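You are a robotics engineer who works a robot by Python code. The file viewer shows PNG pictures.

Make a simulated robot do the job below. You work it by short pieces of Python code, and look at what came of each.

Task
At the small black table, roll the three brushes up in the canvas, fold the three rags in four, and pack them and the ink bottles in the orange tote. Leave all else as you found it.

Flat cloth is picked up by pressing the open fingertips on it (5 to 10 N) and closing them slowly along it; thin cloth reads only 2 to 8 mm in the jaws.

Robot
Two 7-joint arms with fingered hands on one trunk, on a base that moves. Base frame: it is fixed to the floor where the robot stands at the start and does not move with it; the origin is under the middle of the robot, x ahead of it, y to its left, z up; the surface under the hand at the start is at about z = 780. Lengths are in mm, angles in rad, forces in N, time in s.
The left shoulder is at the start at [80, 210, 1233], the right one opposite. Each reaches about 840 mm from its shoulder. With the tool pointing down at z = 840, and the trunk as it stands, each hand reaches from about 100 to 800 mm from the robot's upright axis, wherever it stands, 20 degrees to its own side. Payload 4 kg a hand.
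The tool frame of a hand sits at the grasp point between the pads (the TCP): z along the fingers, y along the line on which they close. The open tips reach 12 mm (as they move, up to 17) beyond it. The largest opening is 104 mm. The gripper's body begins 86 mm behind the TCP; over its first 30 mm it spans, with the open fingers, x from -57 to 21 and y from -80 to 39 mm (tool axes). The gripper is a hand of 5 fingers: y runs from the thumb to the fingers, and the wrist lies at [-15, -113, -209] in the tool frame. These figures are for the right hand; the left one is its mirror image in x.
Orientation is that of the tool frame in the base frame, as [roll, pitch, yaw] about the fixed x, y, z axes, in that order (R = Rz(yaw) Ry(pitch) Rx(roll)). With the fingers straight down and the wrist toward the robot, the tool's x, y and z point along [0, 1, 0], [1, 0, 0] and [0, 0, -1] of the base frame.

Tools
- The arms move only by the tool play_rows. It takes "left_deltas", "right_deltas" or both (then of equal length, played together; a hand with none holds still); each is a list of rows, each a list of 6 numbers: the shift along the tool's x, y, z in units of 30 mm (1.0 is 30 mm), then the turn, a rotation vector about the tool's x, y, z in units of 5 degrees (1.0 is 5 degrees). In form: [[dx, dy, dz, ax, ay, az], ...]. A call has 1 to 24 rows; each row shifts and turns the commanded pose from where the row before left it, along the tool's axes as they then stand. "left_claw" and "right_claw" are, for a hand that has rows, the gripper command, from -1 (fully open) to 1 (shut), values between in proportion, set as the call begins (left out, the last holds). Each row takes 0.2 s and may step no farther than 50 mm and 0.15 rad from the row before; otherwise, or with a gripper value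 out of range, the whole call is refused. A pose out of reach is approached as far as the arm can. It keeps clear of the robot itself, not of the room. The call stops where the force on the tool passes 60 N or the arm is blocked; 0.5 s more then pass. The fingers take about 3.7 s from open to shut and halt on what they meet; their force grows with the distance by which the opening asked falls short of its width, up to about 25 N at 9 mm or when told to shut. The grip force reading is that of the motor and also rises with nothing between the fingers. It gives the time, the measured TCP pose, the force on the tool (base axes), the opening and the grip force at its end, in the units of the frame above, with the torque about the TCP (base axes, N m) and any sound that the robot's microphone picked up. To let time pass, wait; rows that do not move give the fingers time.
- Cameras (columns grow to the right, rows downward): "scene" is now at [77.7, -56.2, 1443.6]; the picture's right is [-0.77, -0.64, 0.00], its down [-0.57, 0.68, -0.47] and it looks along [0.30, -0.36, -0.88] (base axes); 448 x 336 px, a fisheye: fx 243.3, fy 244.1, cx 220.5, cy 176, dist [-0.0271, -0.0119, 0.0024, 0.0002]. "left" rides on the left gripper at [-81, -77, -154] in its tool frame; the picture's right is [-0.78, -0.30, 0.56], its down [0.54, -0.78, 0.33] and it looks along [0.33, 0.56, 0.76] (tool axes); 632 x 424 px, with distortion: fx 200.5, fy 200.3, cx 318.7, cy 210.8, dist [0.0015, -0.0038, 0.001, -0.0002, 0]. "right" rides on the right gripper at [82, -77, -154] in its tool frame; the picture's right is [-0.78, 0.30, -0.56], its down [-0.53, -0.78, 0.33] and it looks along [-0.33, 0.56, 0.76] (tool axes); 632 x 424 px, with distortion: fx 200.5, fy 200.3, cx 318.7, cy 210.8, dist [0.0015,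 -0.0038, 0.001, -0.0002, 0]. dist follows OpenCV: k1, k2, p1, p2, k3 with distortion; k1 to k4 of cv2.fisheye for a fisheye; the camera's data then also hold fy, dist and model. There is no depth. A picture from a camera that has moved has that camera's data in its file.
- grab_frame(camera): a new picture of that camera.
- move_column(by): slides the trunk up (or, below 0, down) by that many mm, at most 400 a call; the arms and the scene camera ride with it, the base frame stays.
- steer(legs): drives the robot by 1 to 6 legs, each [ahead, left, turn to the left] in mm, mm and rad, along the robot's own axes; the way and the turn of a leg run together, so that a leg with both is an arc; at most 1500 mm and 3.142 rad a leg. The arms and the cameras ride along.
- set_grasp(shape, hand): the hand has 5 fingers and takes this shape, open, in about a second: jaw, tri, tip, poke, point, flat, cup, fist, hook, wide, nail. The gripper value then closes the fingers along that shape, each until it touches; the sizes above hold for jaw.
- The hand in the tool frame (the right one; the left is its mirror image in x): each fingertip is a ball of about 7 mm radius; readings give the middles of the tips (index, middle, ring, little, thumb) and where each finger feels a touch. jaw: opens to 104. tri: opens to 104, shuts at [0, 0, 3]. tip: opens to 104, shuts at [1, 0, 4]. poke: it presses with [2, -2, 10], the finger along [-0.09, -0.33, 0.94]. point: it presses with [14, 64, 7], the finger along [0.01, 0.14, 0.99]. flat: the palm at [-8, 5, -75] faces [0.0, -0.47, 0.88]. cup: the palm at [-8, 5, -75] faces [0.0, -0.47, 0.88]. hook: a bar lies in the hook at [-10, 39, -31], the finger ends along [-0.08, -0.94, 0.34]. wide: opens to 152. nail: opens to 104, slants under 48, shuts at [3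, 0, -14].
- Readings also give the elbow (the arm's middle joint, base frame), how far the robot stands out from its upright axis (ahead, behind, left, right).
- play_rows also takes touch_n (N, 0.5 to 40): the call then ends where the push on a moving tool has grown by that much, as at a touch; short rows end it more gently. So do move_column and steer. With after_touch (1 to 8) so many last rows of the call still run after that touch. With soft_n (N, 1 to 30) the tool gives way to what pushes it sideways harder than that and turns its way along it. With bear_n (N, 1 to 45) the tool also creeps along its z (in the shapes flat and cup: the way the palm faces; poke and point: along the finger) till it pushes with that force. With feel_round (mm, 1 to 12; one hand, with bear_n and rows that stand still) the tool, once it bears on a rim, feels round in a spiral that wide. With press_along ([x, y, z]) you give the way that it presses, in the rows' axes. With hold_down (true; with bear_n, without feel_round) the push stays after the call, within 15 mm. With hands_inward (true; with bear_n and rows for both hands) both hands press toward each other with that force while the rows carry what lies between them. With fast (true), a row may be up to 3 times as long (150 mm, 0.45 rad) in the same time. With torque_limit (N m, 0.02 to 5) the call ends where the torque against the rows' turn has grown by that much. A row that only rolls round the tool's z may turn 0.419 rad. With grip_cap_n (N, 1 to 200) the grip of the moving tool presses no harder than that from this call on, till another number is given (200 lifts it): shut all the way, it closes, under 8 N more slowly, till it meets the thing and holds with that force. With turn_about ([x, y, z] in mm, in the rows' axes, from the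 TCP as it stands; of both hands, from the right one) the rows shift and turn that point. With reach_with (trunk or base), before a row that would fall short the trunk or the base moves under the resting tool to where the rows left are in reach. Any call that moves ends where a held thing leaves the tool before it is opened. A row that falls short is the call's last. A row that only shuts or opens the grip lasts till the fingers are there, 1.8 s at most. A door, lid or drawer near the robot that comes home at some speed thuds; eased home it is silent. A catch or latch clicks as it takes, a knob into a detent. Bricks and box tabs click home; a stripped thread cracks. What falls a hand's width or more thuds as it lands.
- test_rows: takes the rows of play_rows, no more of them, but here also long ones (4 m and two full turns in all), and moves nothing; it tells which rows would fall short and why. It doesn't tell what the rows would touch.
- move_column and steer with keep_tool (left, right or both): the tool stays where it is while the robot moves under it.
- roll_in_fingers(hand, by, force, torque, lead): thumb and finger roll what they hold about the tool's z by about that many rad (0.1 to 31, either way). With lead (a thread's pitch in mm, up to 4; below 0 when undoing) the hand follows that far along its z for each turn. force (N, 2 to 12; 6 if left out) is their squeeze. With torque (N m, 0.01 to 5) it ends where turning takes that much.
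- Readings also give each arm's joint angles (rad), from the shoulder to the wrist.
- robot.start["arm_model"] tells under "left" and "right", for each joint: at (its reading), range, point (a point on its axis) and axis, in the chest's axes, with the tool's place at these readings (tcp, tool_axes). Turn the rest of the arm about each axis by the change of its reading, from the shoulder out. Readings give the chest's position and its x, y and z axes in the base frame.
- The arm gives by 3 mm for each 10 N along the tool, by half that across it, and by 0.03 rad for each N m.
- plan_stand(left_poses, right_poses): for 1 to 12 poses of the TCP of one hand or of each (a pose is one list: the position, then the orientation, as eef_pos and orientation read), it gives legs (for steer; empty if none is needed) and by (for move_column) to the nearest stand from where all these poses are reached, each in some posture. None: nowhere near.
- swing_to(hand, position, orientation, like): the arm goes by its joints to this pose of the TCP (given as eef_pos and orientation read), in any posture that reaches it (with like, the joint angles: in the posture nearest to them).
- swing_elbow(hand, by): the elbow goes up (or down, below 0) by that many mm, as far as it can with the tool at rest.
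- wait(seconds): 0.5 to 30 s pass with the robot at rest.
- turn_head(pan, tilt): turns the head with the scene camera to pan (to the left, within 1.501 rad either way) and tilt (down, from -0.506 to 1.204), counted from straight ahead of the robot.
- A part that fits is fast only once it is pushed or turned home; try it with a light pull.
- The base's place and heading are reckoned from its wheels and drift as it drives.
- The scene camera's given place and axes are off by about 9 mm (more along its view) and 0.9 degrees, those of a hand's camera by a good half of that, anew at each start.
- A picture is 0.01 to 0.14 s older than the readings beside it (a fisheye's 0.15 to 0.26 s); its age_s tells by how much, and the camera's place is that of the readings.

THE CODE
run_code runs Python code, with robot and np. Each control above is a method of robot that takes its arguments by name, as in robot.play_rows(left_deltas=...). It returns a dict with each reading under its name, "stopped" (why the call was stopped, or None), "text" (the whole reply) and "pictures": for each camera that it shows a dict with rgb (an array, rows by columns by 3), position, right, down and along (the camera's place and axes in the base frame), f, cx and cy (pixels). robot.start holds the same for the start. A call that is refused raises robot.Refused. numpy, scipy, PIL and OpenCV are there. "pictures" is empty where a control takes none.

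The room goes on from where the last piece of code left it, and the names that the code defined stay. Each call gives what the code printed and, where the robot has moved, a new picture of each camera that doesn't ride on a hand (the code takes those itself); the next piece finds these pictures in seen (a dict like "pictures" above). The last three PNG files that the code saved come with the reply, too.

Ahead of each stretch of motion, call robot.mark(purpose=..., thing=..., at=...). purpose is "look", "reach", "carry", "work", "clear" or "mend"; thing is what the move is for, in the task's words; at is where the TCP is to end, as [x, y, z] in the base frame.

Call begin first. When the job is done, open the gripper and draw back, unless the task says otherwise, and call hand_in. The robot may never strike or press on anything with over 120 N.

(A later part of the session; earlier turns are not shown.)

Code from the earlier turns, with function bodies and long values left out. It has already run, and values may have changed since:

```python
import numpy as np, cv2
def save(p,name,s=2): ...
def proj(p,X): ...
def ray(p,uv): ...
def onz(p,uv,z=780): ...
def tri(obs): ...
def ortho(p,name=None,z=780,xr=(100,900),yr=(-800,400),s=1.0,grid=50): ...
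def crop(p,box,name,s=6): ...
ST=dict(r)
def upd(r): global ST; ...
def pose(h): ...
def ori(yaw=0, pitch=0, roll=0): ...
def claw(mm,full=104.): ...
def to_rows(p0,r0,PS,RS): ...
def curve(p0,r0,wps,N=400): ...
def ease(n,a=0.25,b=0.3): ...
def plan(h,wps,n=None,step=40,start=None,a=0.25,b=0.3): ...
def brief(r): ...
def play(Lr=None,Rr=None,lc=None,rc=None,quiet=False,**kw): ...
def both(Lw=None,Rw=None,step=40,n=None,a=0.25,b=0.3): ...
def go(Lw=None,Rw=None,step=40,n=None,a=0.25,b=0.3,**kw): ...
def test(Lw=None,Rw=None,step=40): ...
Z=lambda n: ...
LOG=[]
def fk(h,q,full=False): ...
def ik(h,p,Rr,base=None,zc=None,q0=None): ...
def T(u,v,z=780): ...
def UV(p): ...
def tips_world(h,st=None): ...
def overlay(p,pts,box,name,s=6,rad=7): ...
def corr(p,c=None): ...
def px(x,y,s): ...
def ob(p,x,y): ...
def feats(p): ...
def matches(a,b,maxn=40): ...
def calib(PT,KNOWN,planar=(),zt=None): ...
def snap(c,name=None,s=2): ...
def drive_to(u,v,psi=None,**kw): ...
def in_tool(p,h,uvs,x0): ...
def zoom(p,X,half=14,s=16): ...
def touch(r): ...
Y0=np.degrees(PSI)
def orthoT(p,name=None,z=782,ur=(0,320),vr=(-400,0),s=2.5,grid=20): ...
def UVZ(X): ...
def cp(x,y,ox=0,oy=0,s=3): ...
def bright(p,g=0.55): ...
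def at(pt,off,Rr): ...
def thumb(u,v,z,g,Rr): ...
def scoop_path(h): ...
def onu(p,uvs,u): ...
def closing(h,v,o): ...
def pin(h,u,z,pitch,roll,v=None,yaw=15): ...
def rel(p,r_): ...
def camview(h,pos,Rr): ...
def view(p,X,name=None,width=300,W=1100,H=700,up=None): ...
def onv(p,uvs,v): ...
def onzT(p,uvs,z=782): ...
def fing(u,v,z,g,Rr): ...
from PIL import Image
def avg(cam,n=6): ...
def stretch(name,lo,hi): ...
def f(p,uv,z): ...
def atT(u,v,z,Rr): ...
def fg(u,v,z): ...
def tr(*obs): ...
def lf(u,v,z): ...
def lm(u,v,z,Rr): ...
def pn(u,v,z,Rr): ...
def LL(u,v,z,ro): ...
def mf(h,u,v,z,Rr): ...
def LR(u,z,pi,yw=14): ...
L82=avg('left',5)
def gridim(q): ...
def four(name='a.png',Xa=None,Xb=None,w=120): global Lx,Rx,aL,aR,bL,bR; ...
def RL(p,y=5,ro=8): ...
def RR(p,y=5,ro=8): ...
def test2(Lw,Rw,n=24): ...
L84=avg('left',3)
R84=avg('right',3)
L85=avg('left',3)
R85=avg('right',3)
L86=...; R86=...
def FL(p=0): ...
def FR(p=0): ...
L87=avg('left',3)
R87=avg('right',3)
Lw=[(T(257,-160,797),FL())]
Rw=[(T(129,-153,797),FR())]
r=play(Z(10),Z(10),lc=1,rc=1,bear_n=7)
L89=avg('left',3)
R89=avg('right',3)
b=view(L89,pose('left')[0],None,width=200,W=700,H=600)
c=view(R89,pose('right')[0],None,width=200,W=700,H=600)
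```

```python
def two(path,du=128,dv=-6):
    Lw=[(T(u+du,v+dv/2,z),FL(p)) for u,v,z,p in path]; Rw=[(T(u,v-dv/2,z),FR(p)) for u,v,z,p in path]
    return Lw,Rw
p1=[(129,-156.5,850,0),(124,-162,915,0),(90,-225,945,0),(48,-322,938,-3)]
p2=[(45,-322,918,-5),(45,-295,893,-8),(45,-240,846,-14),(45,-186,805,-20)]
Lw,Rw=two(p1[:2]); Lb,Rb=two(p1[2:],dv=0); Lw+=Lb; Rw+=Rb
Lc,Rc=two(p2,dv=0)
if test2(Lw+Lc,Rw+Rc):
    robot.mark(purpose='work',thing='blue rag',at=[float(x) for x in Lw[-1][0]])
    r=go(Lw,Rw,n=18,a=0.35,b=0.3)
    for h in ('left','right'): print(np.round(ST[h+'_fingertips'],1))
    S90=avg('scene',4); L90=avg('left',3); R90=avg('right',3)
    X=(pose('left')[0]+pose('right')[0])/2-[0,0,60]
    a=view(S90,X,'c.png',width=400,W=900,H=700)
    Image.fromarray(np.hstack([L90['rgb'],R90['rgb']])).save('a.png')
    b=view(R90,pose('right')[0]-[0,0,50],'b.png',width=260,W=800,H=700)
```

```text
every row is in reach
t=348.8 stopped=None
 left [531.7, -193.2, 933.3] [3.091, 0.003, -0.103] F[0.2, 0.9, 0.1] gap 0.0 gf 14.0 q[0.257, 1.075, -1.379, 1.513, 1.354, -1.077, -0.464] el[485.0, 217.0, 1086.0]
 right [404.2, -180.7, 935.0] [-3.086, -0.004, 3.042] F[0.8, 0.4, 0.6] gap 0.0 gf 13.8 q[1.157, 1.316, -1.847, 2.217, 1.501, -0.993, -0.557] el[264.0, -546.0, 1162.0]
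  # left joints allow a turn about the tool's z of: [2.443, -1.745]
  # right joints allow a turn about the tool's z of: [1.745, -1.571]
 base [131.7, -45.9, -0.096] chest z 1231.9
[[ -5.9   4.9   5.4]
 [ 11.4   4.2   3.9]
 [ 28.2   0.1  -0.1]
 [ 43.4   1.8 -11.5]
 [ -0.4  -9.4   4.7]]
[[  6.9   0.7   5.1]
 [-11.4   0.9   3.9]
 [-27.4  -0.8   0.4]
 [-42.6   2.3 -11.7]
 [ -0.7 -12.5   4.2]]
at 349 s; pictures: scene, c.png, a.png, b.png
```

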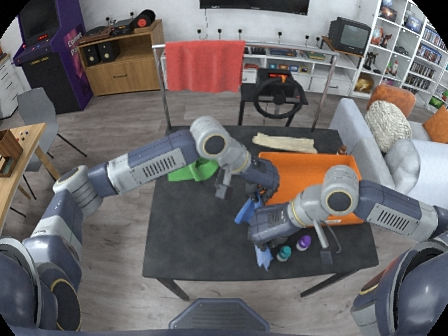

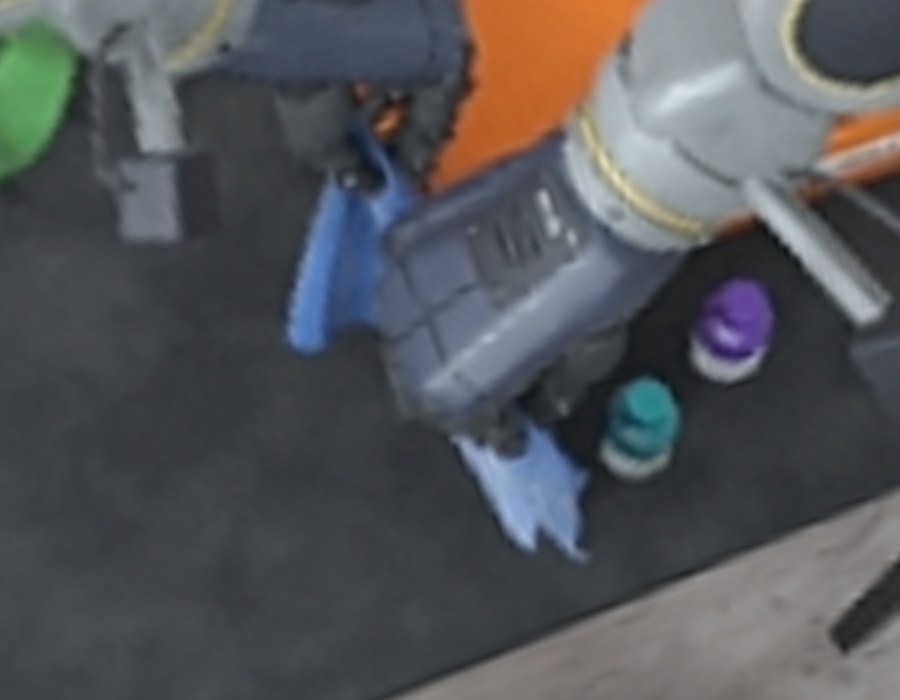

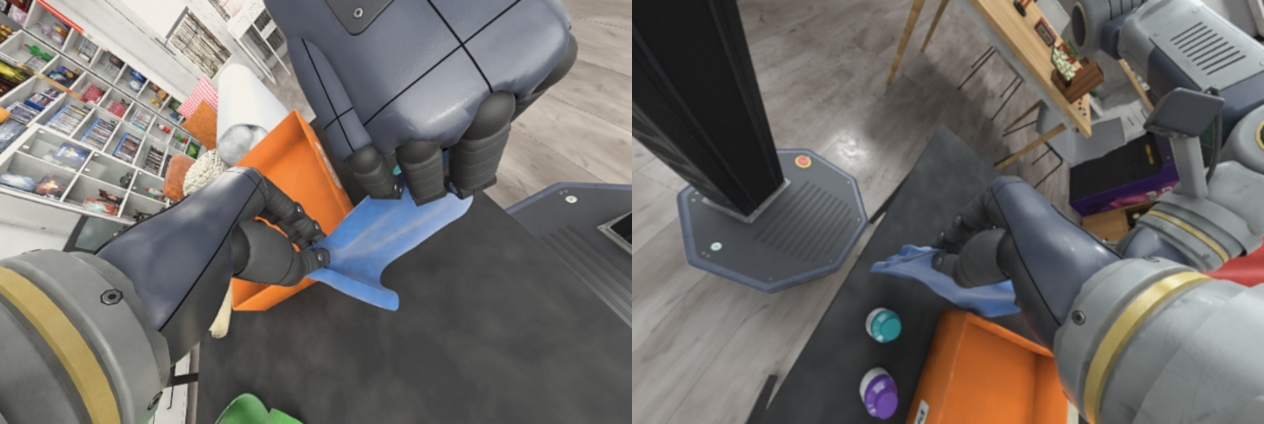

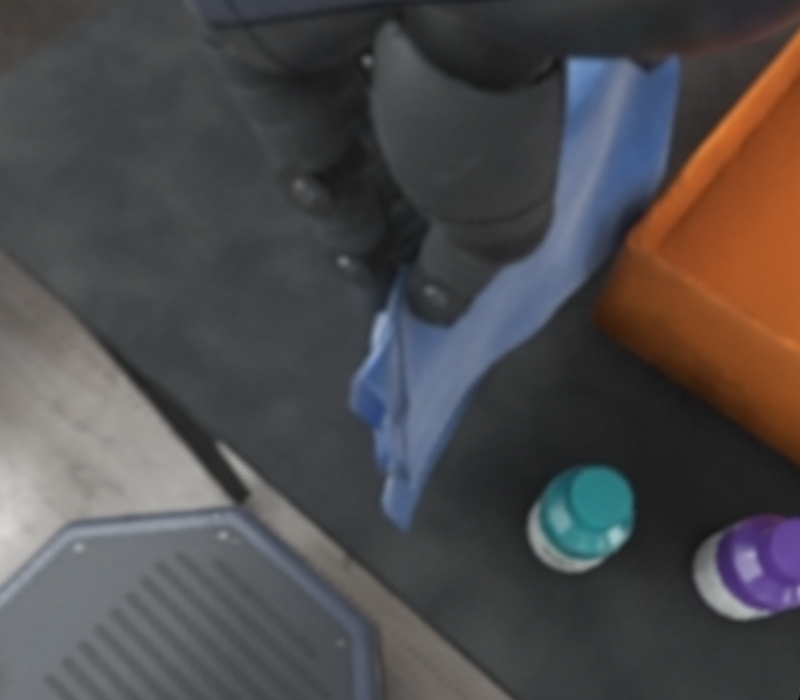

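```python
b=view(L90,pose('left')[0]-[0,0,60],None,width=260,W=700,H=600)
c=view(R90,T(160,-322,850),None,width=260,W=700,H=600)
Image.fromarray(np.hstack([gridim(b),gridim(c)])).save('b.png')
print(tr((a,(305,352)),(L90,(398,303))))
print(tr((a,(585,558)),(R90,(872-632,271))))
print(np.round(UVZ(pose('left')[0]),1),np.round(UVZ(pose('right')[0]),1))
```

```text
(array([ 151.7, -265.8,  838.6]), ([1.3, 1.3],))
(array([  18.6, -351. ,  811.1]), ([1.6, 1.6],))
[ 176.2 -322.2  933.3] [  48.1 -322.5  935. ]
at 349 s; pictures: b.png
```

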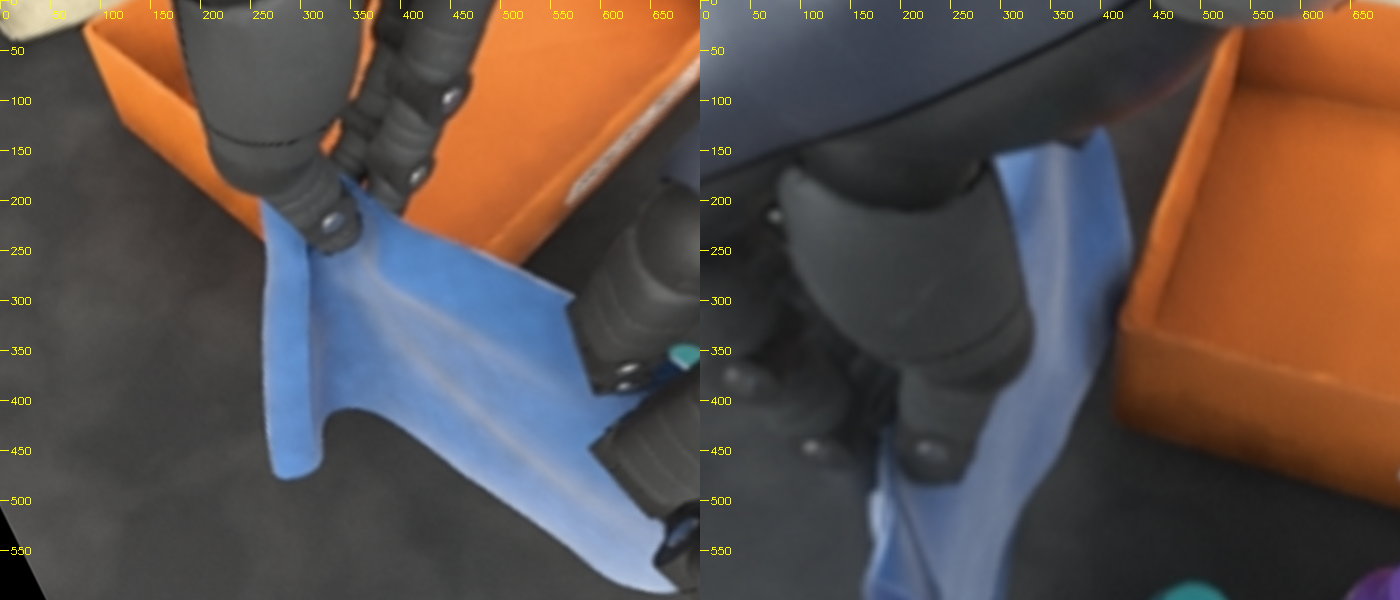

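```python
p1=[(46,-170,945,0),(45,-12,936,3)]
p2=[(45,-8,916,5),(45,-36,890,8),(45,-92,845,14),(45,-146,805,20)]
Lw,Rw=two(p1,dv=0); Lc,Rc=two(p2,dv=0)
if test2(Lw+Lc,Rw+Rc):
    robot.mark(purpose='carry',thing='blue rag',at=[float(x) for x in Lw[-1][0]])
    r=go(Lw,Rw,n=12,a=0.3,b=0.35)
    S91=avg('scene',4); L91=avg('left',3); R91=avg('right',3)
    X=(pose('left')[0]+pose('right')[0])/2-[0,0,60]
    a=view(S91,X,'c.png',width=400,W=900,H=700)
    b=view(L91,pose('left')[0]-[0,0,60],None,width=260,W=700,H=600)
    c=view(R91,X,None,width=300,W=700,H=600)
    Image.fromarray(np.hstack([gridim(b),gridim(c)])).save('b.png')
```

```text
every row is in reach
t=352.7 stopped=None
 left [558.2, 115.4, 936.9] [-3.086, -0.004, -0.1] F[1.1, 1.2, 0.0] gap 0.0 gf 14.5 q[1.133, 1.082, -1.431, 1.71, 1.611, -1.466, -1.059] el[346.0, 392.0, 1089.0]
 right [432.8, 128.4, 936.1] [3.086, 0.003, 3.038] F[-1.0, -1.0, -1.1] gap 0.0 gf 14.2 q[-0.047, 1.169, -1.553, 1.684, 1.042, -0.939, 0.192] el[465.0, -296.0, 1114.0]
  # left joints allow a turn about the tool's z of: [2.443, -1.745]
  # right joints allow a turn about the tool's z of: [2.793, -1.571]
 base [131.7, -45.9, -0.096] chest z 1231.7
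at 353 s; pictures: scene, c.png, b.png
```

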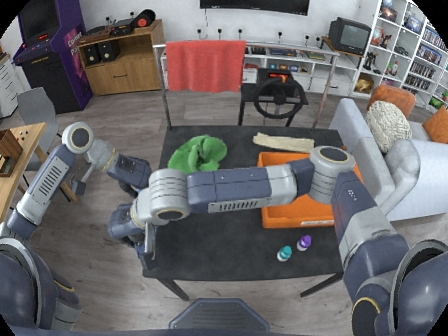

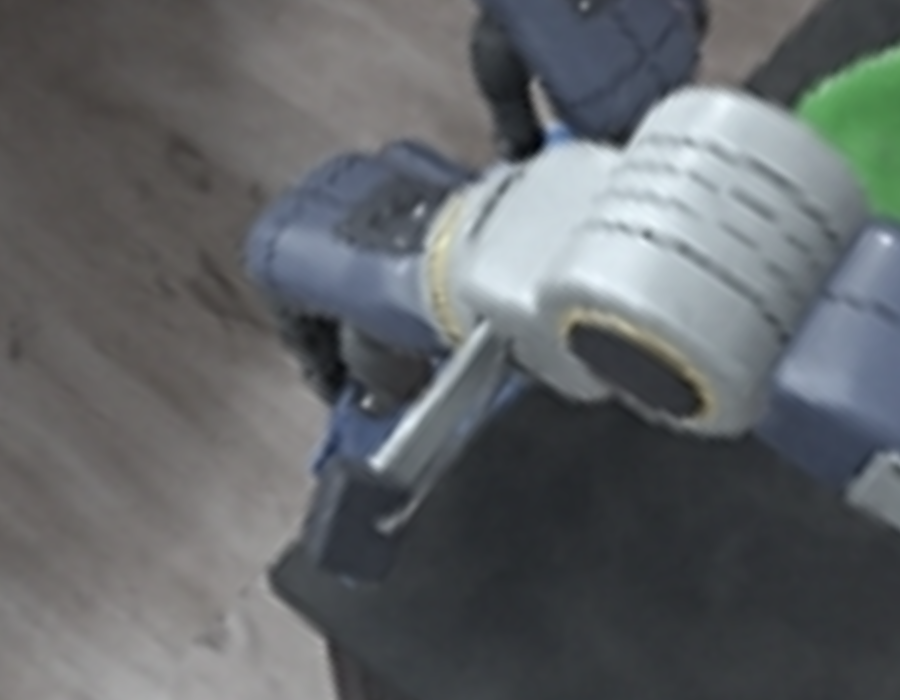

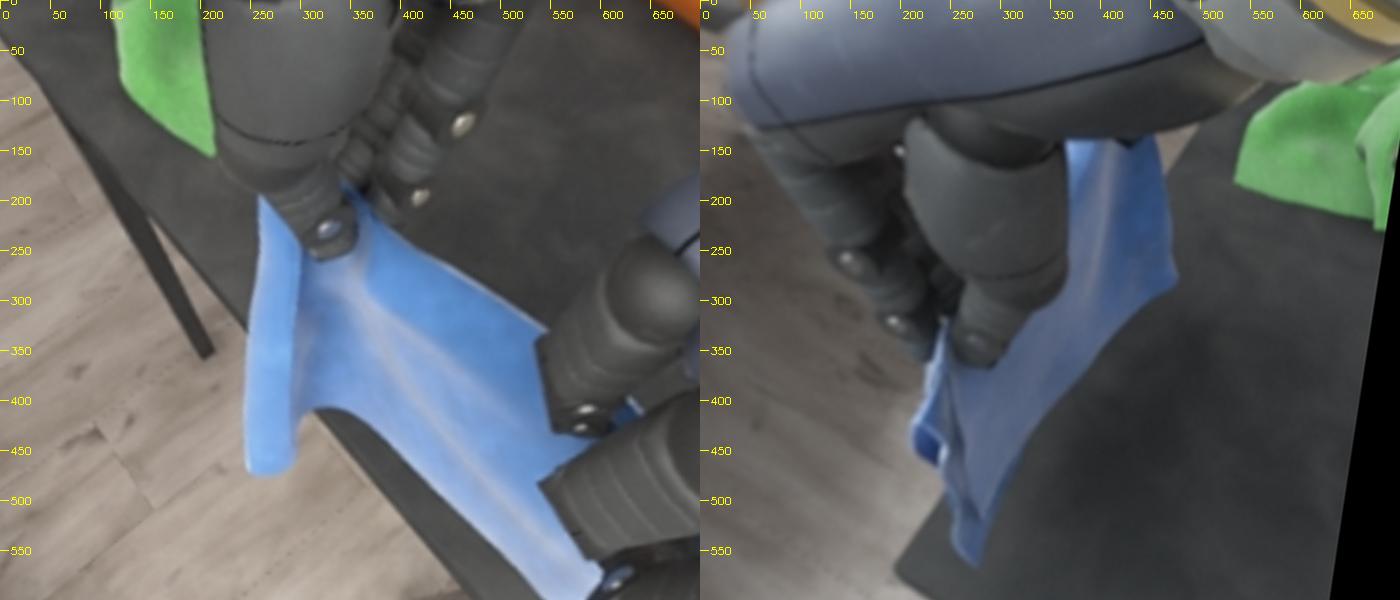

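```python
p2=[(45,-16,910,5),(45,-52,886,9),(45,-103,843,15),(45,-152,806,20)]
Lc,Rc=two(p2,dv=0)
robot.mark(purpose='work',thing='blue rag',at=[float(x) for x in Lc[-1][0]])
r=go(Lc,Rc,n=14,a=0.15,b=0.25)
S92=avg('scene',4); L92=avg('left',3); R92=avg('right',3)
Image.fromarray(np.hstack([L92['rgb'],R92['rgb']])).save('a.png')
i1=orthoT(L92,None,z=788,ur=(-20,260),vr=(-240,20),s=2.2,grid=20); i2=orthoT(S92,None,z=788,ur=(-20,260),vr=(-240,20),s=2.2,grid=20)
Image.fromarray(np.hstack([i1,i2])).save('b.png')
```

```text
t=357.4 stopped=None
 left [545.6, -23.6, 806.2] [-2.793, 0.0, -0.098] F[1.3, 0.8, 1.1] gap 0.0 gf 13.9 q[0.567, 0.953, -1.648, 1.515, 1.122, -1.227, -0.609] el[439.0, 284.0, 1059.0]
 right [418.2, -10.8, 806.6] [2.794, -0.005, 3.044] F[-0.2, -0.6, -0.3] gap 0.0 gf 14.5 q[0.538, 1.175, -2.36, 1.742, 1.278, 0.044, -0.342] el[410.0, -441.0, 1129.0]
  # left joints allow a turn about the tool's z of: [2.443, -1.745]
  # right joints allow a turn about the tool's z of: [0.0, -1.571]
 base [131.7, -45.9, -0.096] chest z 1231.9
at 358 s; pictures: scene, a.png, b.png
```

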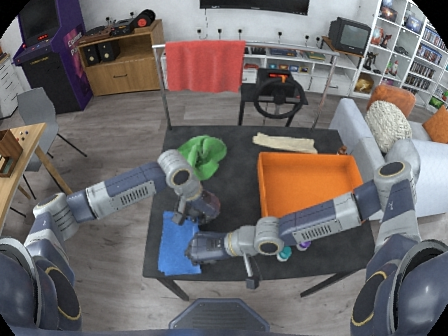

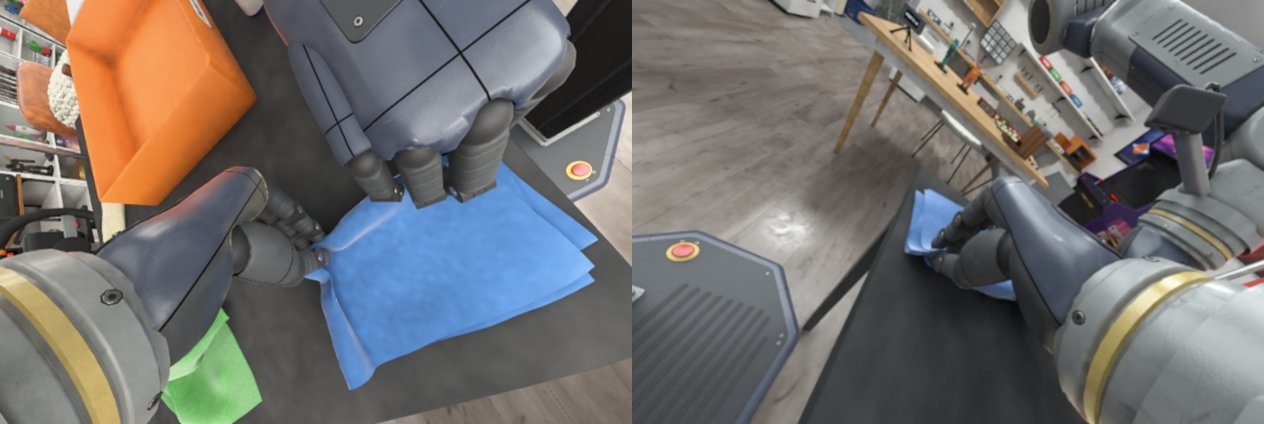

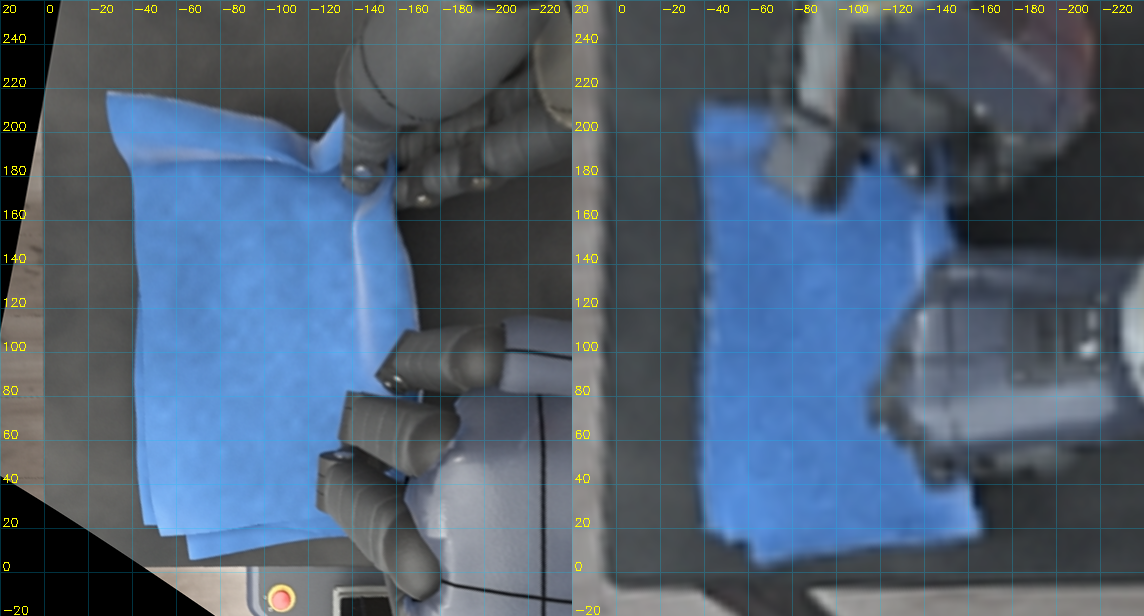

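```python
La,Ra=two([(45,-157,809,19)],dv=0); Lb,Rb=two([(45,-180,811,16),(50,-190,870,6)],dv=0)
robot.mark(purpose='clear',thing='blue rag',at=[float(x) for x in Lb[-1][0]])
go(La,Ra,n=5,lc=claw(40),rc=claw(40),quiet=True)
r=go(Lb,Rb,n=8)
S93=avg('scene',6); L93=avg('left',4); R93=avg('right',3)
Image.fromarray(np.hstack([L93['rgb'],R93['rgb']])).save('a.png')
i1=orthoT(L93,None,z=788,ur=(-20,260),vr=(-240,20),s=2.2,grid=20); i2=orthoT(S93,None,z=788,ur=(-20,260),vr=(-240,20),s=2.2,grid=20)
Image.fromarray(np.hstack([i1,i2])).save('b.png')
G=T(445,-125,800)
ims=[view(p,G,None,width=300,W=600,H=500)['rgb'] for p in (L85,R85,L84,R84,L87,R87)]
Image.fromarray(np.vstack([np.hstack(ims[0:2]),np.hstack(ims[2:4])])).save('c.png')
```

```text
t=360.9 stopped=None
 left [546.9, -62.1, 870.0] [-3.035, -0.002, -0.105] F[0.3, -0.6, -2.0] gap 40.6 gf 0.1 q[0.611, 0.956, -1.506, 1.604, 1.285, -1.21, -0.682] el[432.0, 293.0, 1058.0]
 right [418.9, -49.1, 869.9] [3.035, 0.0, 3.035] F[-1.0, -0.1, -1.3] gap 40.6 gf 0.0 q[0.677, 1.223, -2.077, 1.997, 1.114, -0.543, -0.126] el[383.0, -475.0, 1139.0]
  # left joints allow a turn about the tool's z of: [2.618, -1.745]
  # right joints allow a turn about the tool's z of: [3.84, -1.571]
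 base [131.7, -45.9, -0.096] chest z 1232.1
at 361 s; pictures: scene, a.png, b.png, c.png
```

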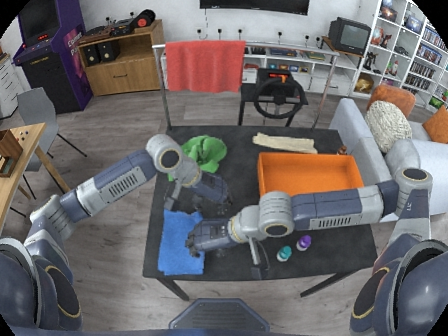

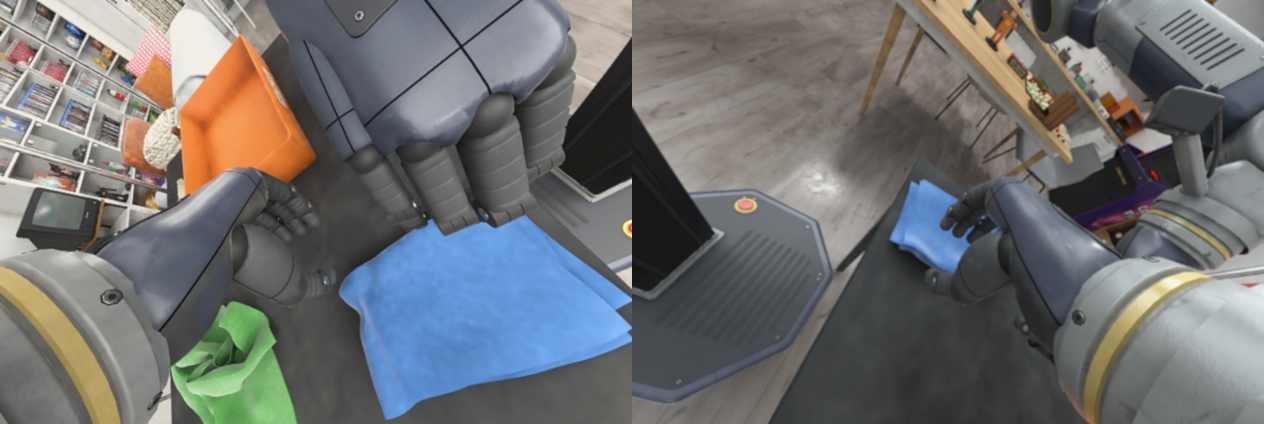

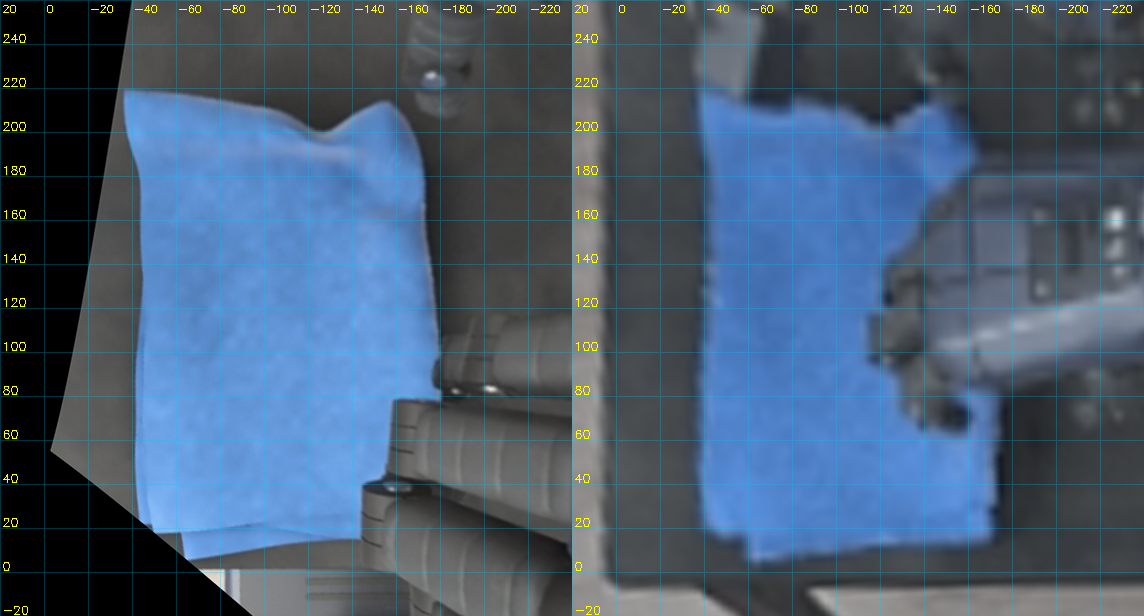

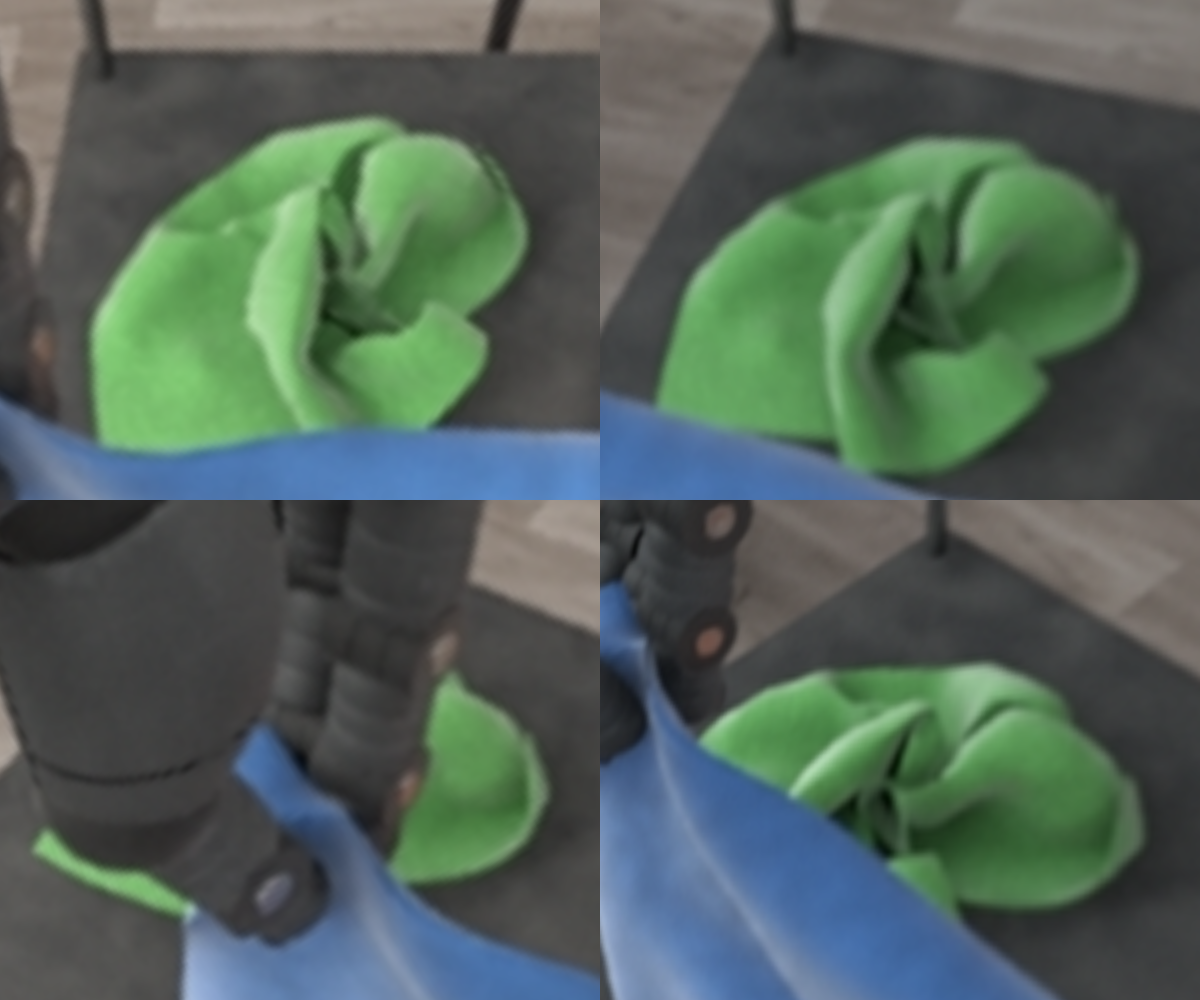

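```python
G=T(445,-125,800)
ims=[view(p,G,None,width=280,W=700,H=560)['rgb'] for p in (L93,S93,L85,L82)]
Image.fromarray(np.vstack([np.hstack(ims[0:2]),np.hstack(ims[2:4])])).save('c.png')
print(len(LOG))
# which earlier pictures saw the green rag largest
sc=[]
for i,p in enumerate(LOG):
    im=p['rgb'].astype(int); m=(im[...,1]>im[...,0]+25)&(im[...,1]>im[...,2]+25)
    uv=proj(p,G)[0]
    if 0<uv[0]<im.shape[1] and 0<uv[1]<im.shape[0]:
        sc.append((int(m.sum()),i,tuple(np.round(UVZ(p['position'])))))
sc.sort(reverse=True)
seen_=set()
for s_ in sc:
    if s_[2] in seen_: continue
    seen_.add(s_[2]); print(s_)
    if len(seen_)>12: break
```

```text
663
(23660, 591, (np.float64(254.0), np.float64(-214.0), np.float64(988.0)))
(23056, 589, (np.float64(251.0), np.float64(-110.0), np.float64(979.0)))
(14097, 50, (np.float64(119.0), np.float64(-148.0), np.float64(1024.0)))
(13904, 602, (np.float64(236.0), np.float64(-220.0), np.float64(1027.0)))
(13106, 610, (np.float64(177.0), np.float64(-85.0), np.float64(973.0)))
(13068, 599, (np.float64(242.0), np.float64(-104.0), np.float64(1017.0)))
(12742, 60, (np.float64(131.0), np.float64(-120.0), np.float64(1002.0)))
(12297, 615, (np.float64(177.0), np.float64(-84.0), np.float64(946.0)))
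(12076, 47, (np.float64(70.0), np.float64(-138.0), np.float64(985.0)))
(10745, 58, (np.float64(86.0), np.float64(-120.0), np.float64(1012.0)))
(10728, 62, (np.float64(102.0), np.float64(-120.0), np.float64(966.0)))
(10175, 657, (np.float64(98.0), np.float64(-130.0), np.float64(1028.0)))
(9725, 11, (np.float64(78.0), np.float64(-352.0), np.float64(1097.0)))
at 361 s; pictures: c.png
```

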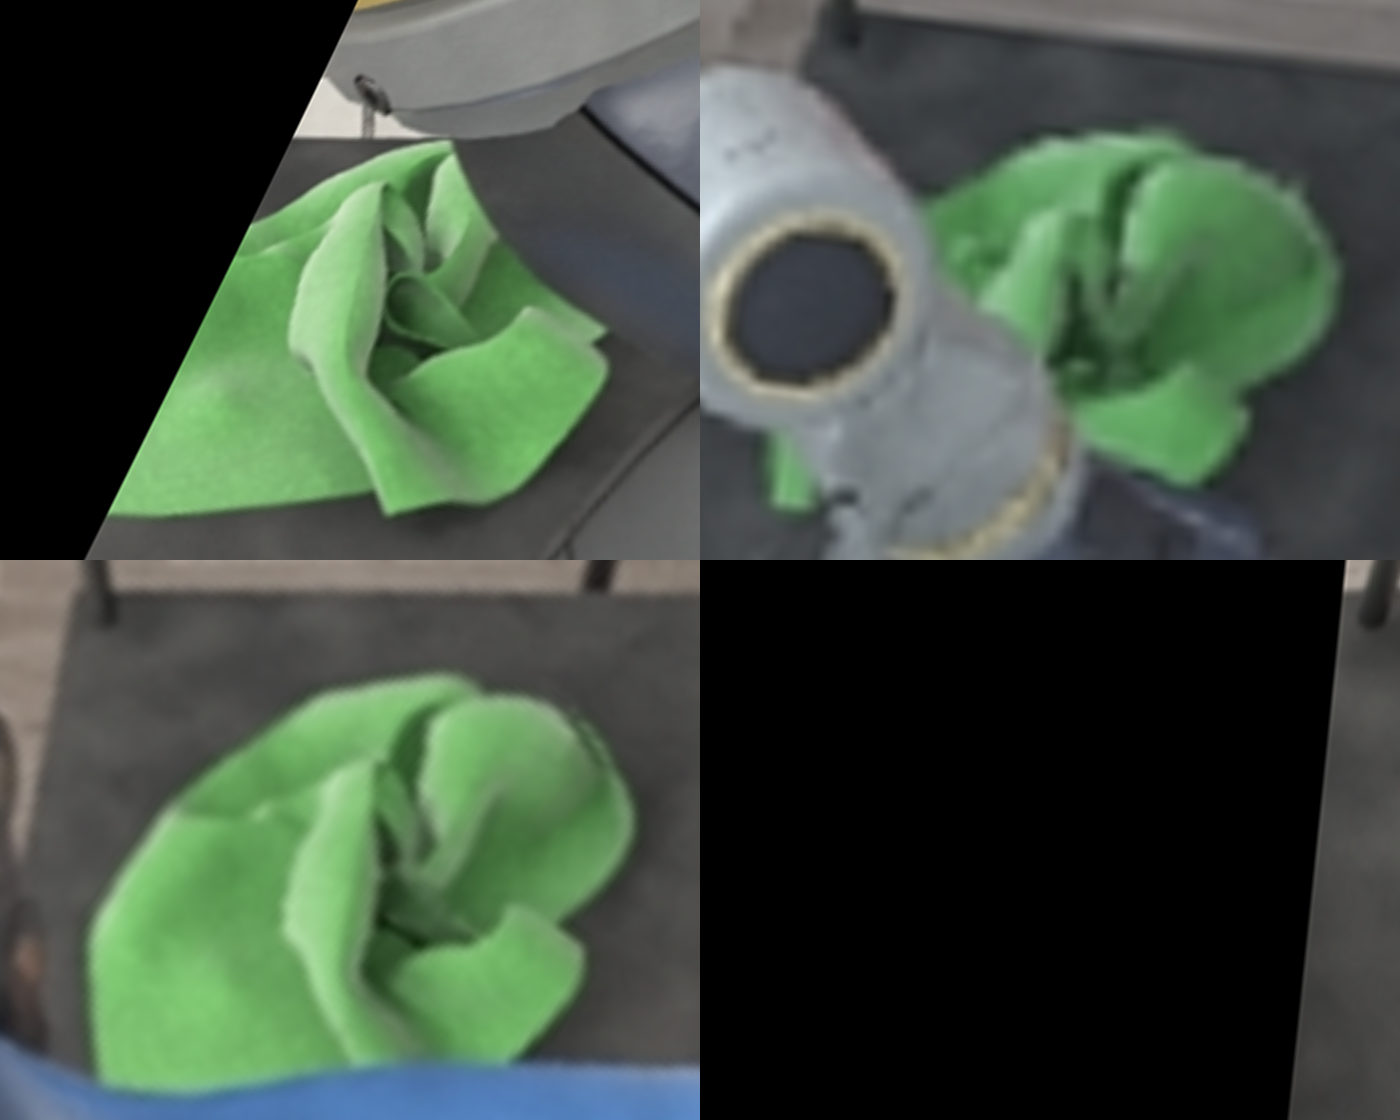

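```python
G=T(420,-130,795)
GV=[view(p,G,None,width=260,W=700,H=560) for p in (L86,R86,L87,R87)]
Image.fromarray(np.vstack([np.hstack([gridim(g_) for g_ in GV[0:2]]),np.hstack([gridim(g_) for g_ in GV[2:4]])])).save('c.png')
GW=[view(LOG[i],G,None,width=260,W=700,H=560) for i in (50,60,610,11)]
Image.fromarray(np.vstack([np.hstack([gridim(g_) for g_ in GW[0:2]]),np.hstack([gridim(g_) for g_ in GW[2:4]])])).save('b.png')
```

```text
at 361 s; pictures: c.png, b.png
```

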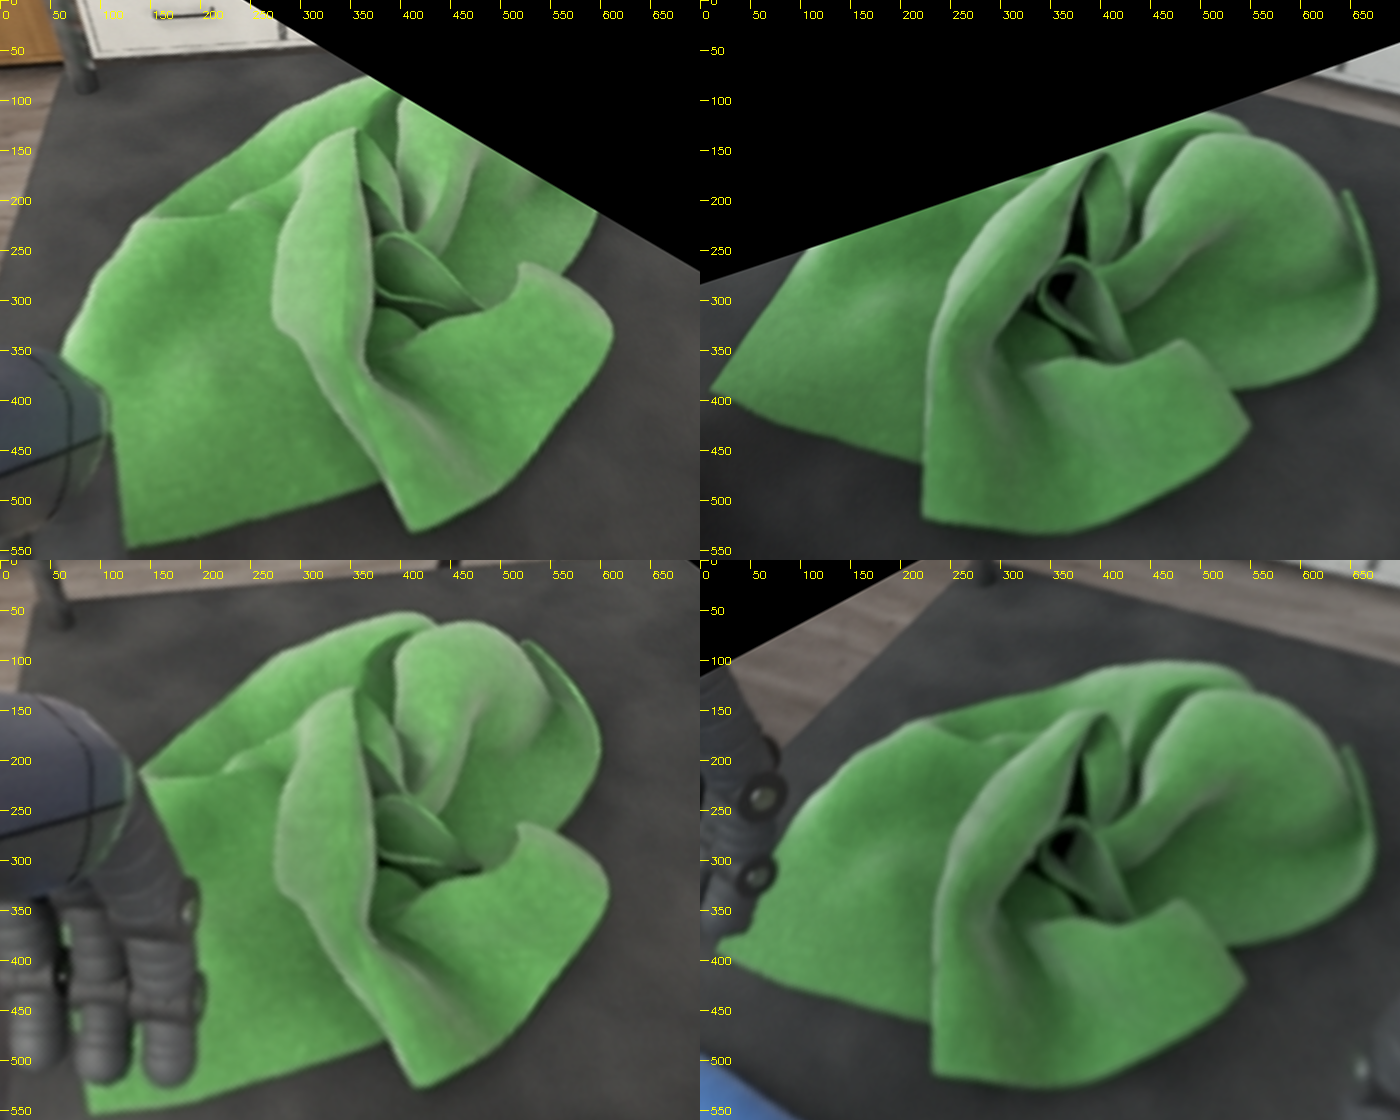

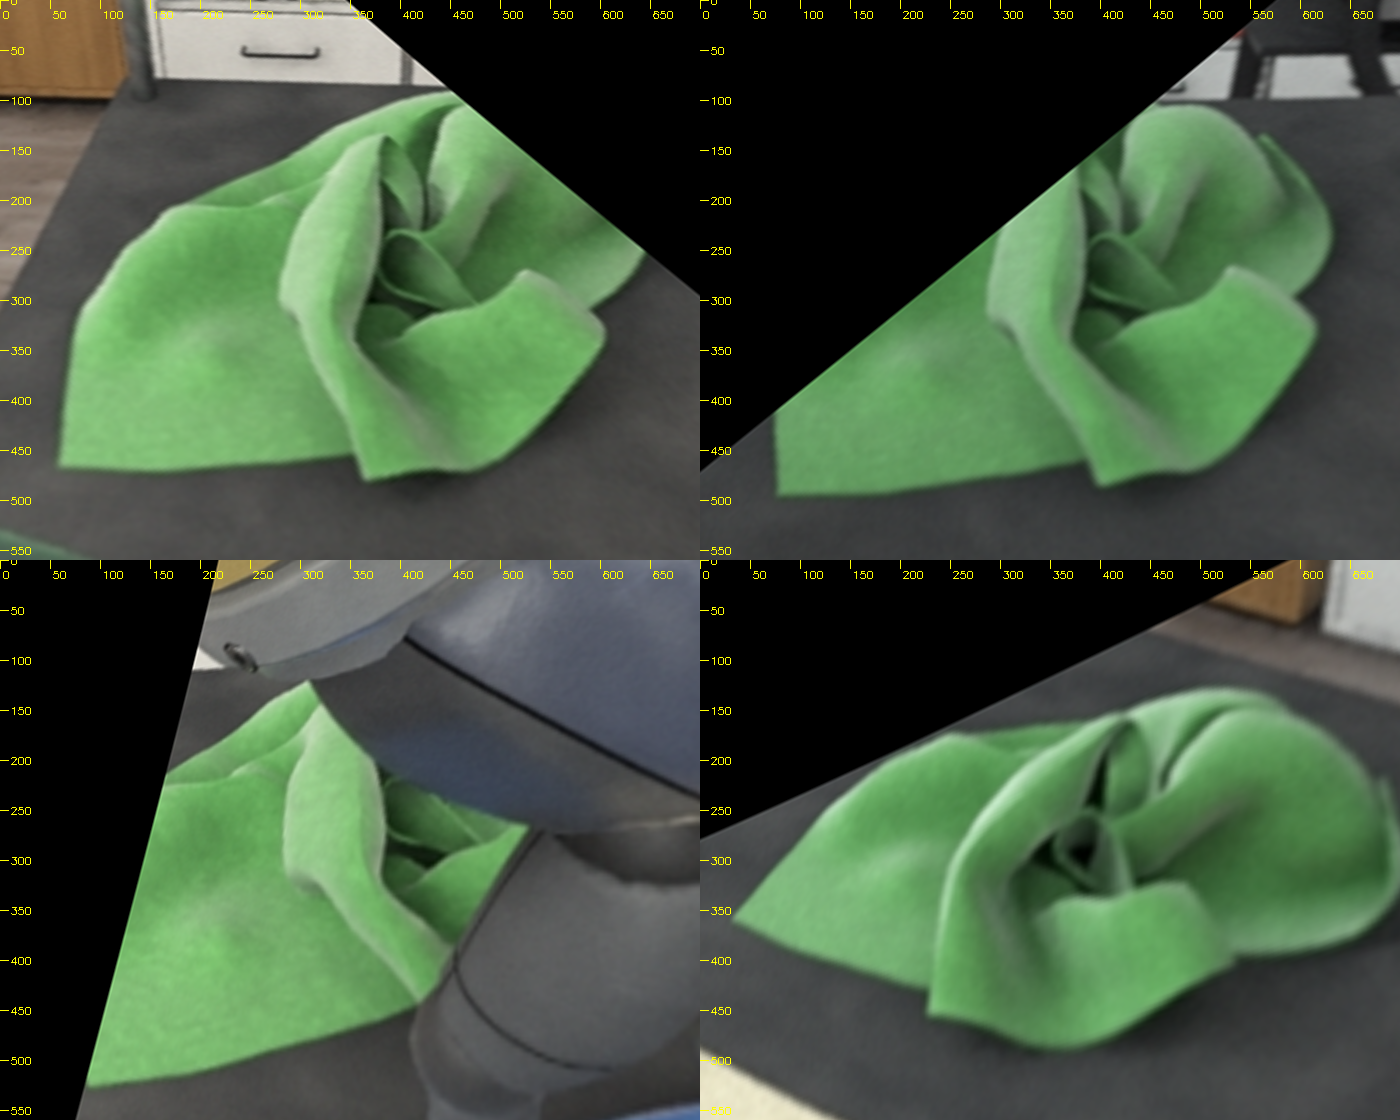

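```python
g0,g1,g2,g3=GV
print('B',tr((g0,(412,530)),(g1,(223,516)),(g2,(416,527)),(g3,(233,513))))
print('A',tr((g0,(126,547)),(g1,(10,390))), f(g0,(126,547),782), f(g1,(10,390),782))
print('flap right low',tr((g0,(611,335)),(g1,(550,425)),(g2,(609,333)),(g3,(546,421))))
print('flap right top',tr((g0,(521,264)),(g1,(482,342)),(g2,(520,265)),(g3,(482,340))))
print('ridge top',tr((g0,(355,130)),(g1,(402,153)),(g2,(350,130)),(g3,(398,152))))
print('hem low',f(g0,(500,490),783),f(g1,(370,532),783),f(g1,(460,492),783),f(g0,(570,410),783))
print('near edge',f(g0,(380,483),782),f(g1,(222,463),782))
print('far right tip',tr((g1,(644,191)),(g2,(524,82)),(g3,(645,186))))
print('ridge left',tr((g0,(275,318)),(GW[3],(243,360))))
```

```text
B (array([ 325.2, -136.8,  788.6]), ([1.5, 1.7, 1.5, 1.4],))
A (array([324.3, -60.3, 803.4]), ([1.0, 1.0],)) [[334.5 -54.1]] [[331.2 -43.1]]
flap right low (array([ 382.7, -213.7,  802.6]), ([3.8, 3.1, 3.6, 4.2],))
flap right top (array([ 401.2, -186.4,  813.9]), ([1.4, 2.2, 1.5, 0.7],))
ridge top (array([ 450.3, -135.3,  837.5]), ([1.9, 2.5, 2.5, 2.0],))
hem low [[ 338.3 -166.6]] [[ 340.7 -176.5]] [[ 364.7 -195.6]] [[ 363.2 -197.6]]
near edge [[ 345.4 -130.5]] [[ 340.6 -124.3]]
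far right tip (array([ 500.5, -217.1,  812.2]), ([1.3, 2.4, 1.1],))
ridge left (array([406.4, -99.2, 769.3]), ([15.5, 15.5],))
at 361 s; pictures: none, as the robot has not moved
```

```python
RA=ori(Y0-6,0,0)
Lw=[(T(270,-125,885),ori(Y0-48,0,0)),(T(366,-57,830),RA)]
Rw=[(T(90,-240,925),ori(Y0+75,12,0)),(T(170,-330,1000),ori(Y0+50,30,0))]
if test2(Lw,Rw):
    robot.mark(purpose='reach',thing='green rag',at=[float(x) for x in Lw[-1][0]])
    r=go(Lw,Rw,n=16,lc=claw(38),rc=claw(50))
    S94=avg('scene',4); L94=avg('left',4); R94=avg('right',3)
    b=view(L94,T(380,-70,785),'b.png',width=200,W=900,H=700)
    i1=orthoT(L94,None,z=783,ur=(300,480),vr=(-180,20),s=3,grid=10); i2=orthoT(S94,None,z=786,ur=(-20,250),vr=(-260,20),s=2,grid=20)
    Image.fromarray(np.hstack([i1,i2])).save('c.png')
    print(np.round([UVZ(t) for t in tips_world('left')],1))
```

```text
every row is in reach
t=364.5 stopped=None
 left [746.8, 52.0, 829.7] [-3.136, 0.002, 1.368] F[-0.7, -1.6, -0.5] gap 39.1 gf 0.1 q[0.627, 0.822, -1.292, 1.29, 0.475, -1.002, 0.531] el[406.0, 281.0, 1025.0]
 right [525.0, -201.1, 1000.5] [2.614, 0.0, 2.344] F[-1.3, -0.3, -1.1] gap 48.6 gf 0.1 q[1.431, 1.44, -2.025, 2.18, 1.45, -0.117, -0.272] el[186.0, -562.0, 1202.0]
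  # left joints allow a turn about the tool's z of: [1.571, -1.92]
  # right joints allow a turn about the tool's z of: [0.0, 0.0]
 base [131.7, -45.9, -0.096] chest z 1232.9
[[390.4 -65.1 825. ]
 [392.3 -48.4 826.1]
 [395.2 -32.8 830.1]
 [398.6 -17.3 842.2]
 [339.4 -53.7 827. ]]
at 364 s; pictures: scene, b.png, c.png
```

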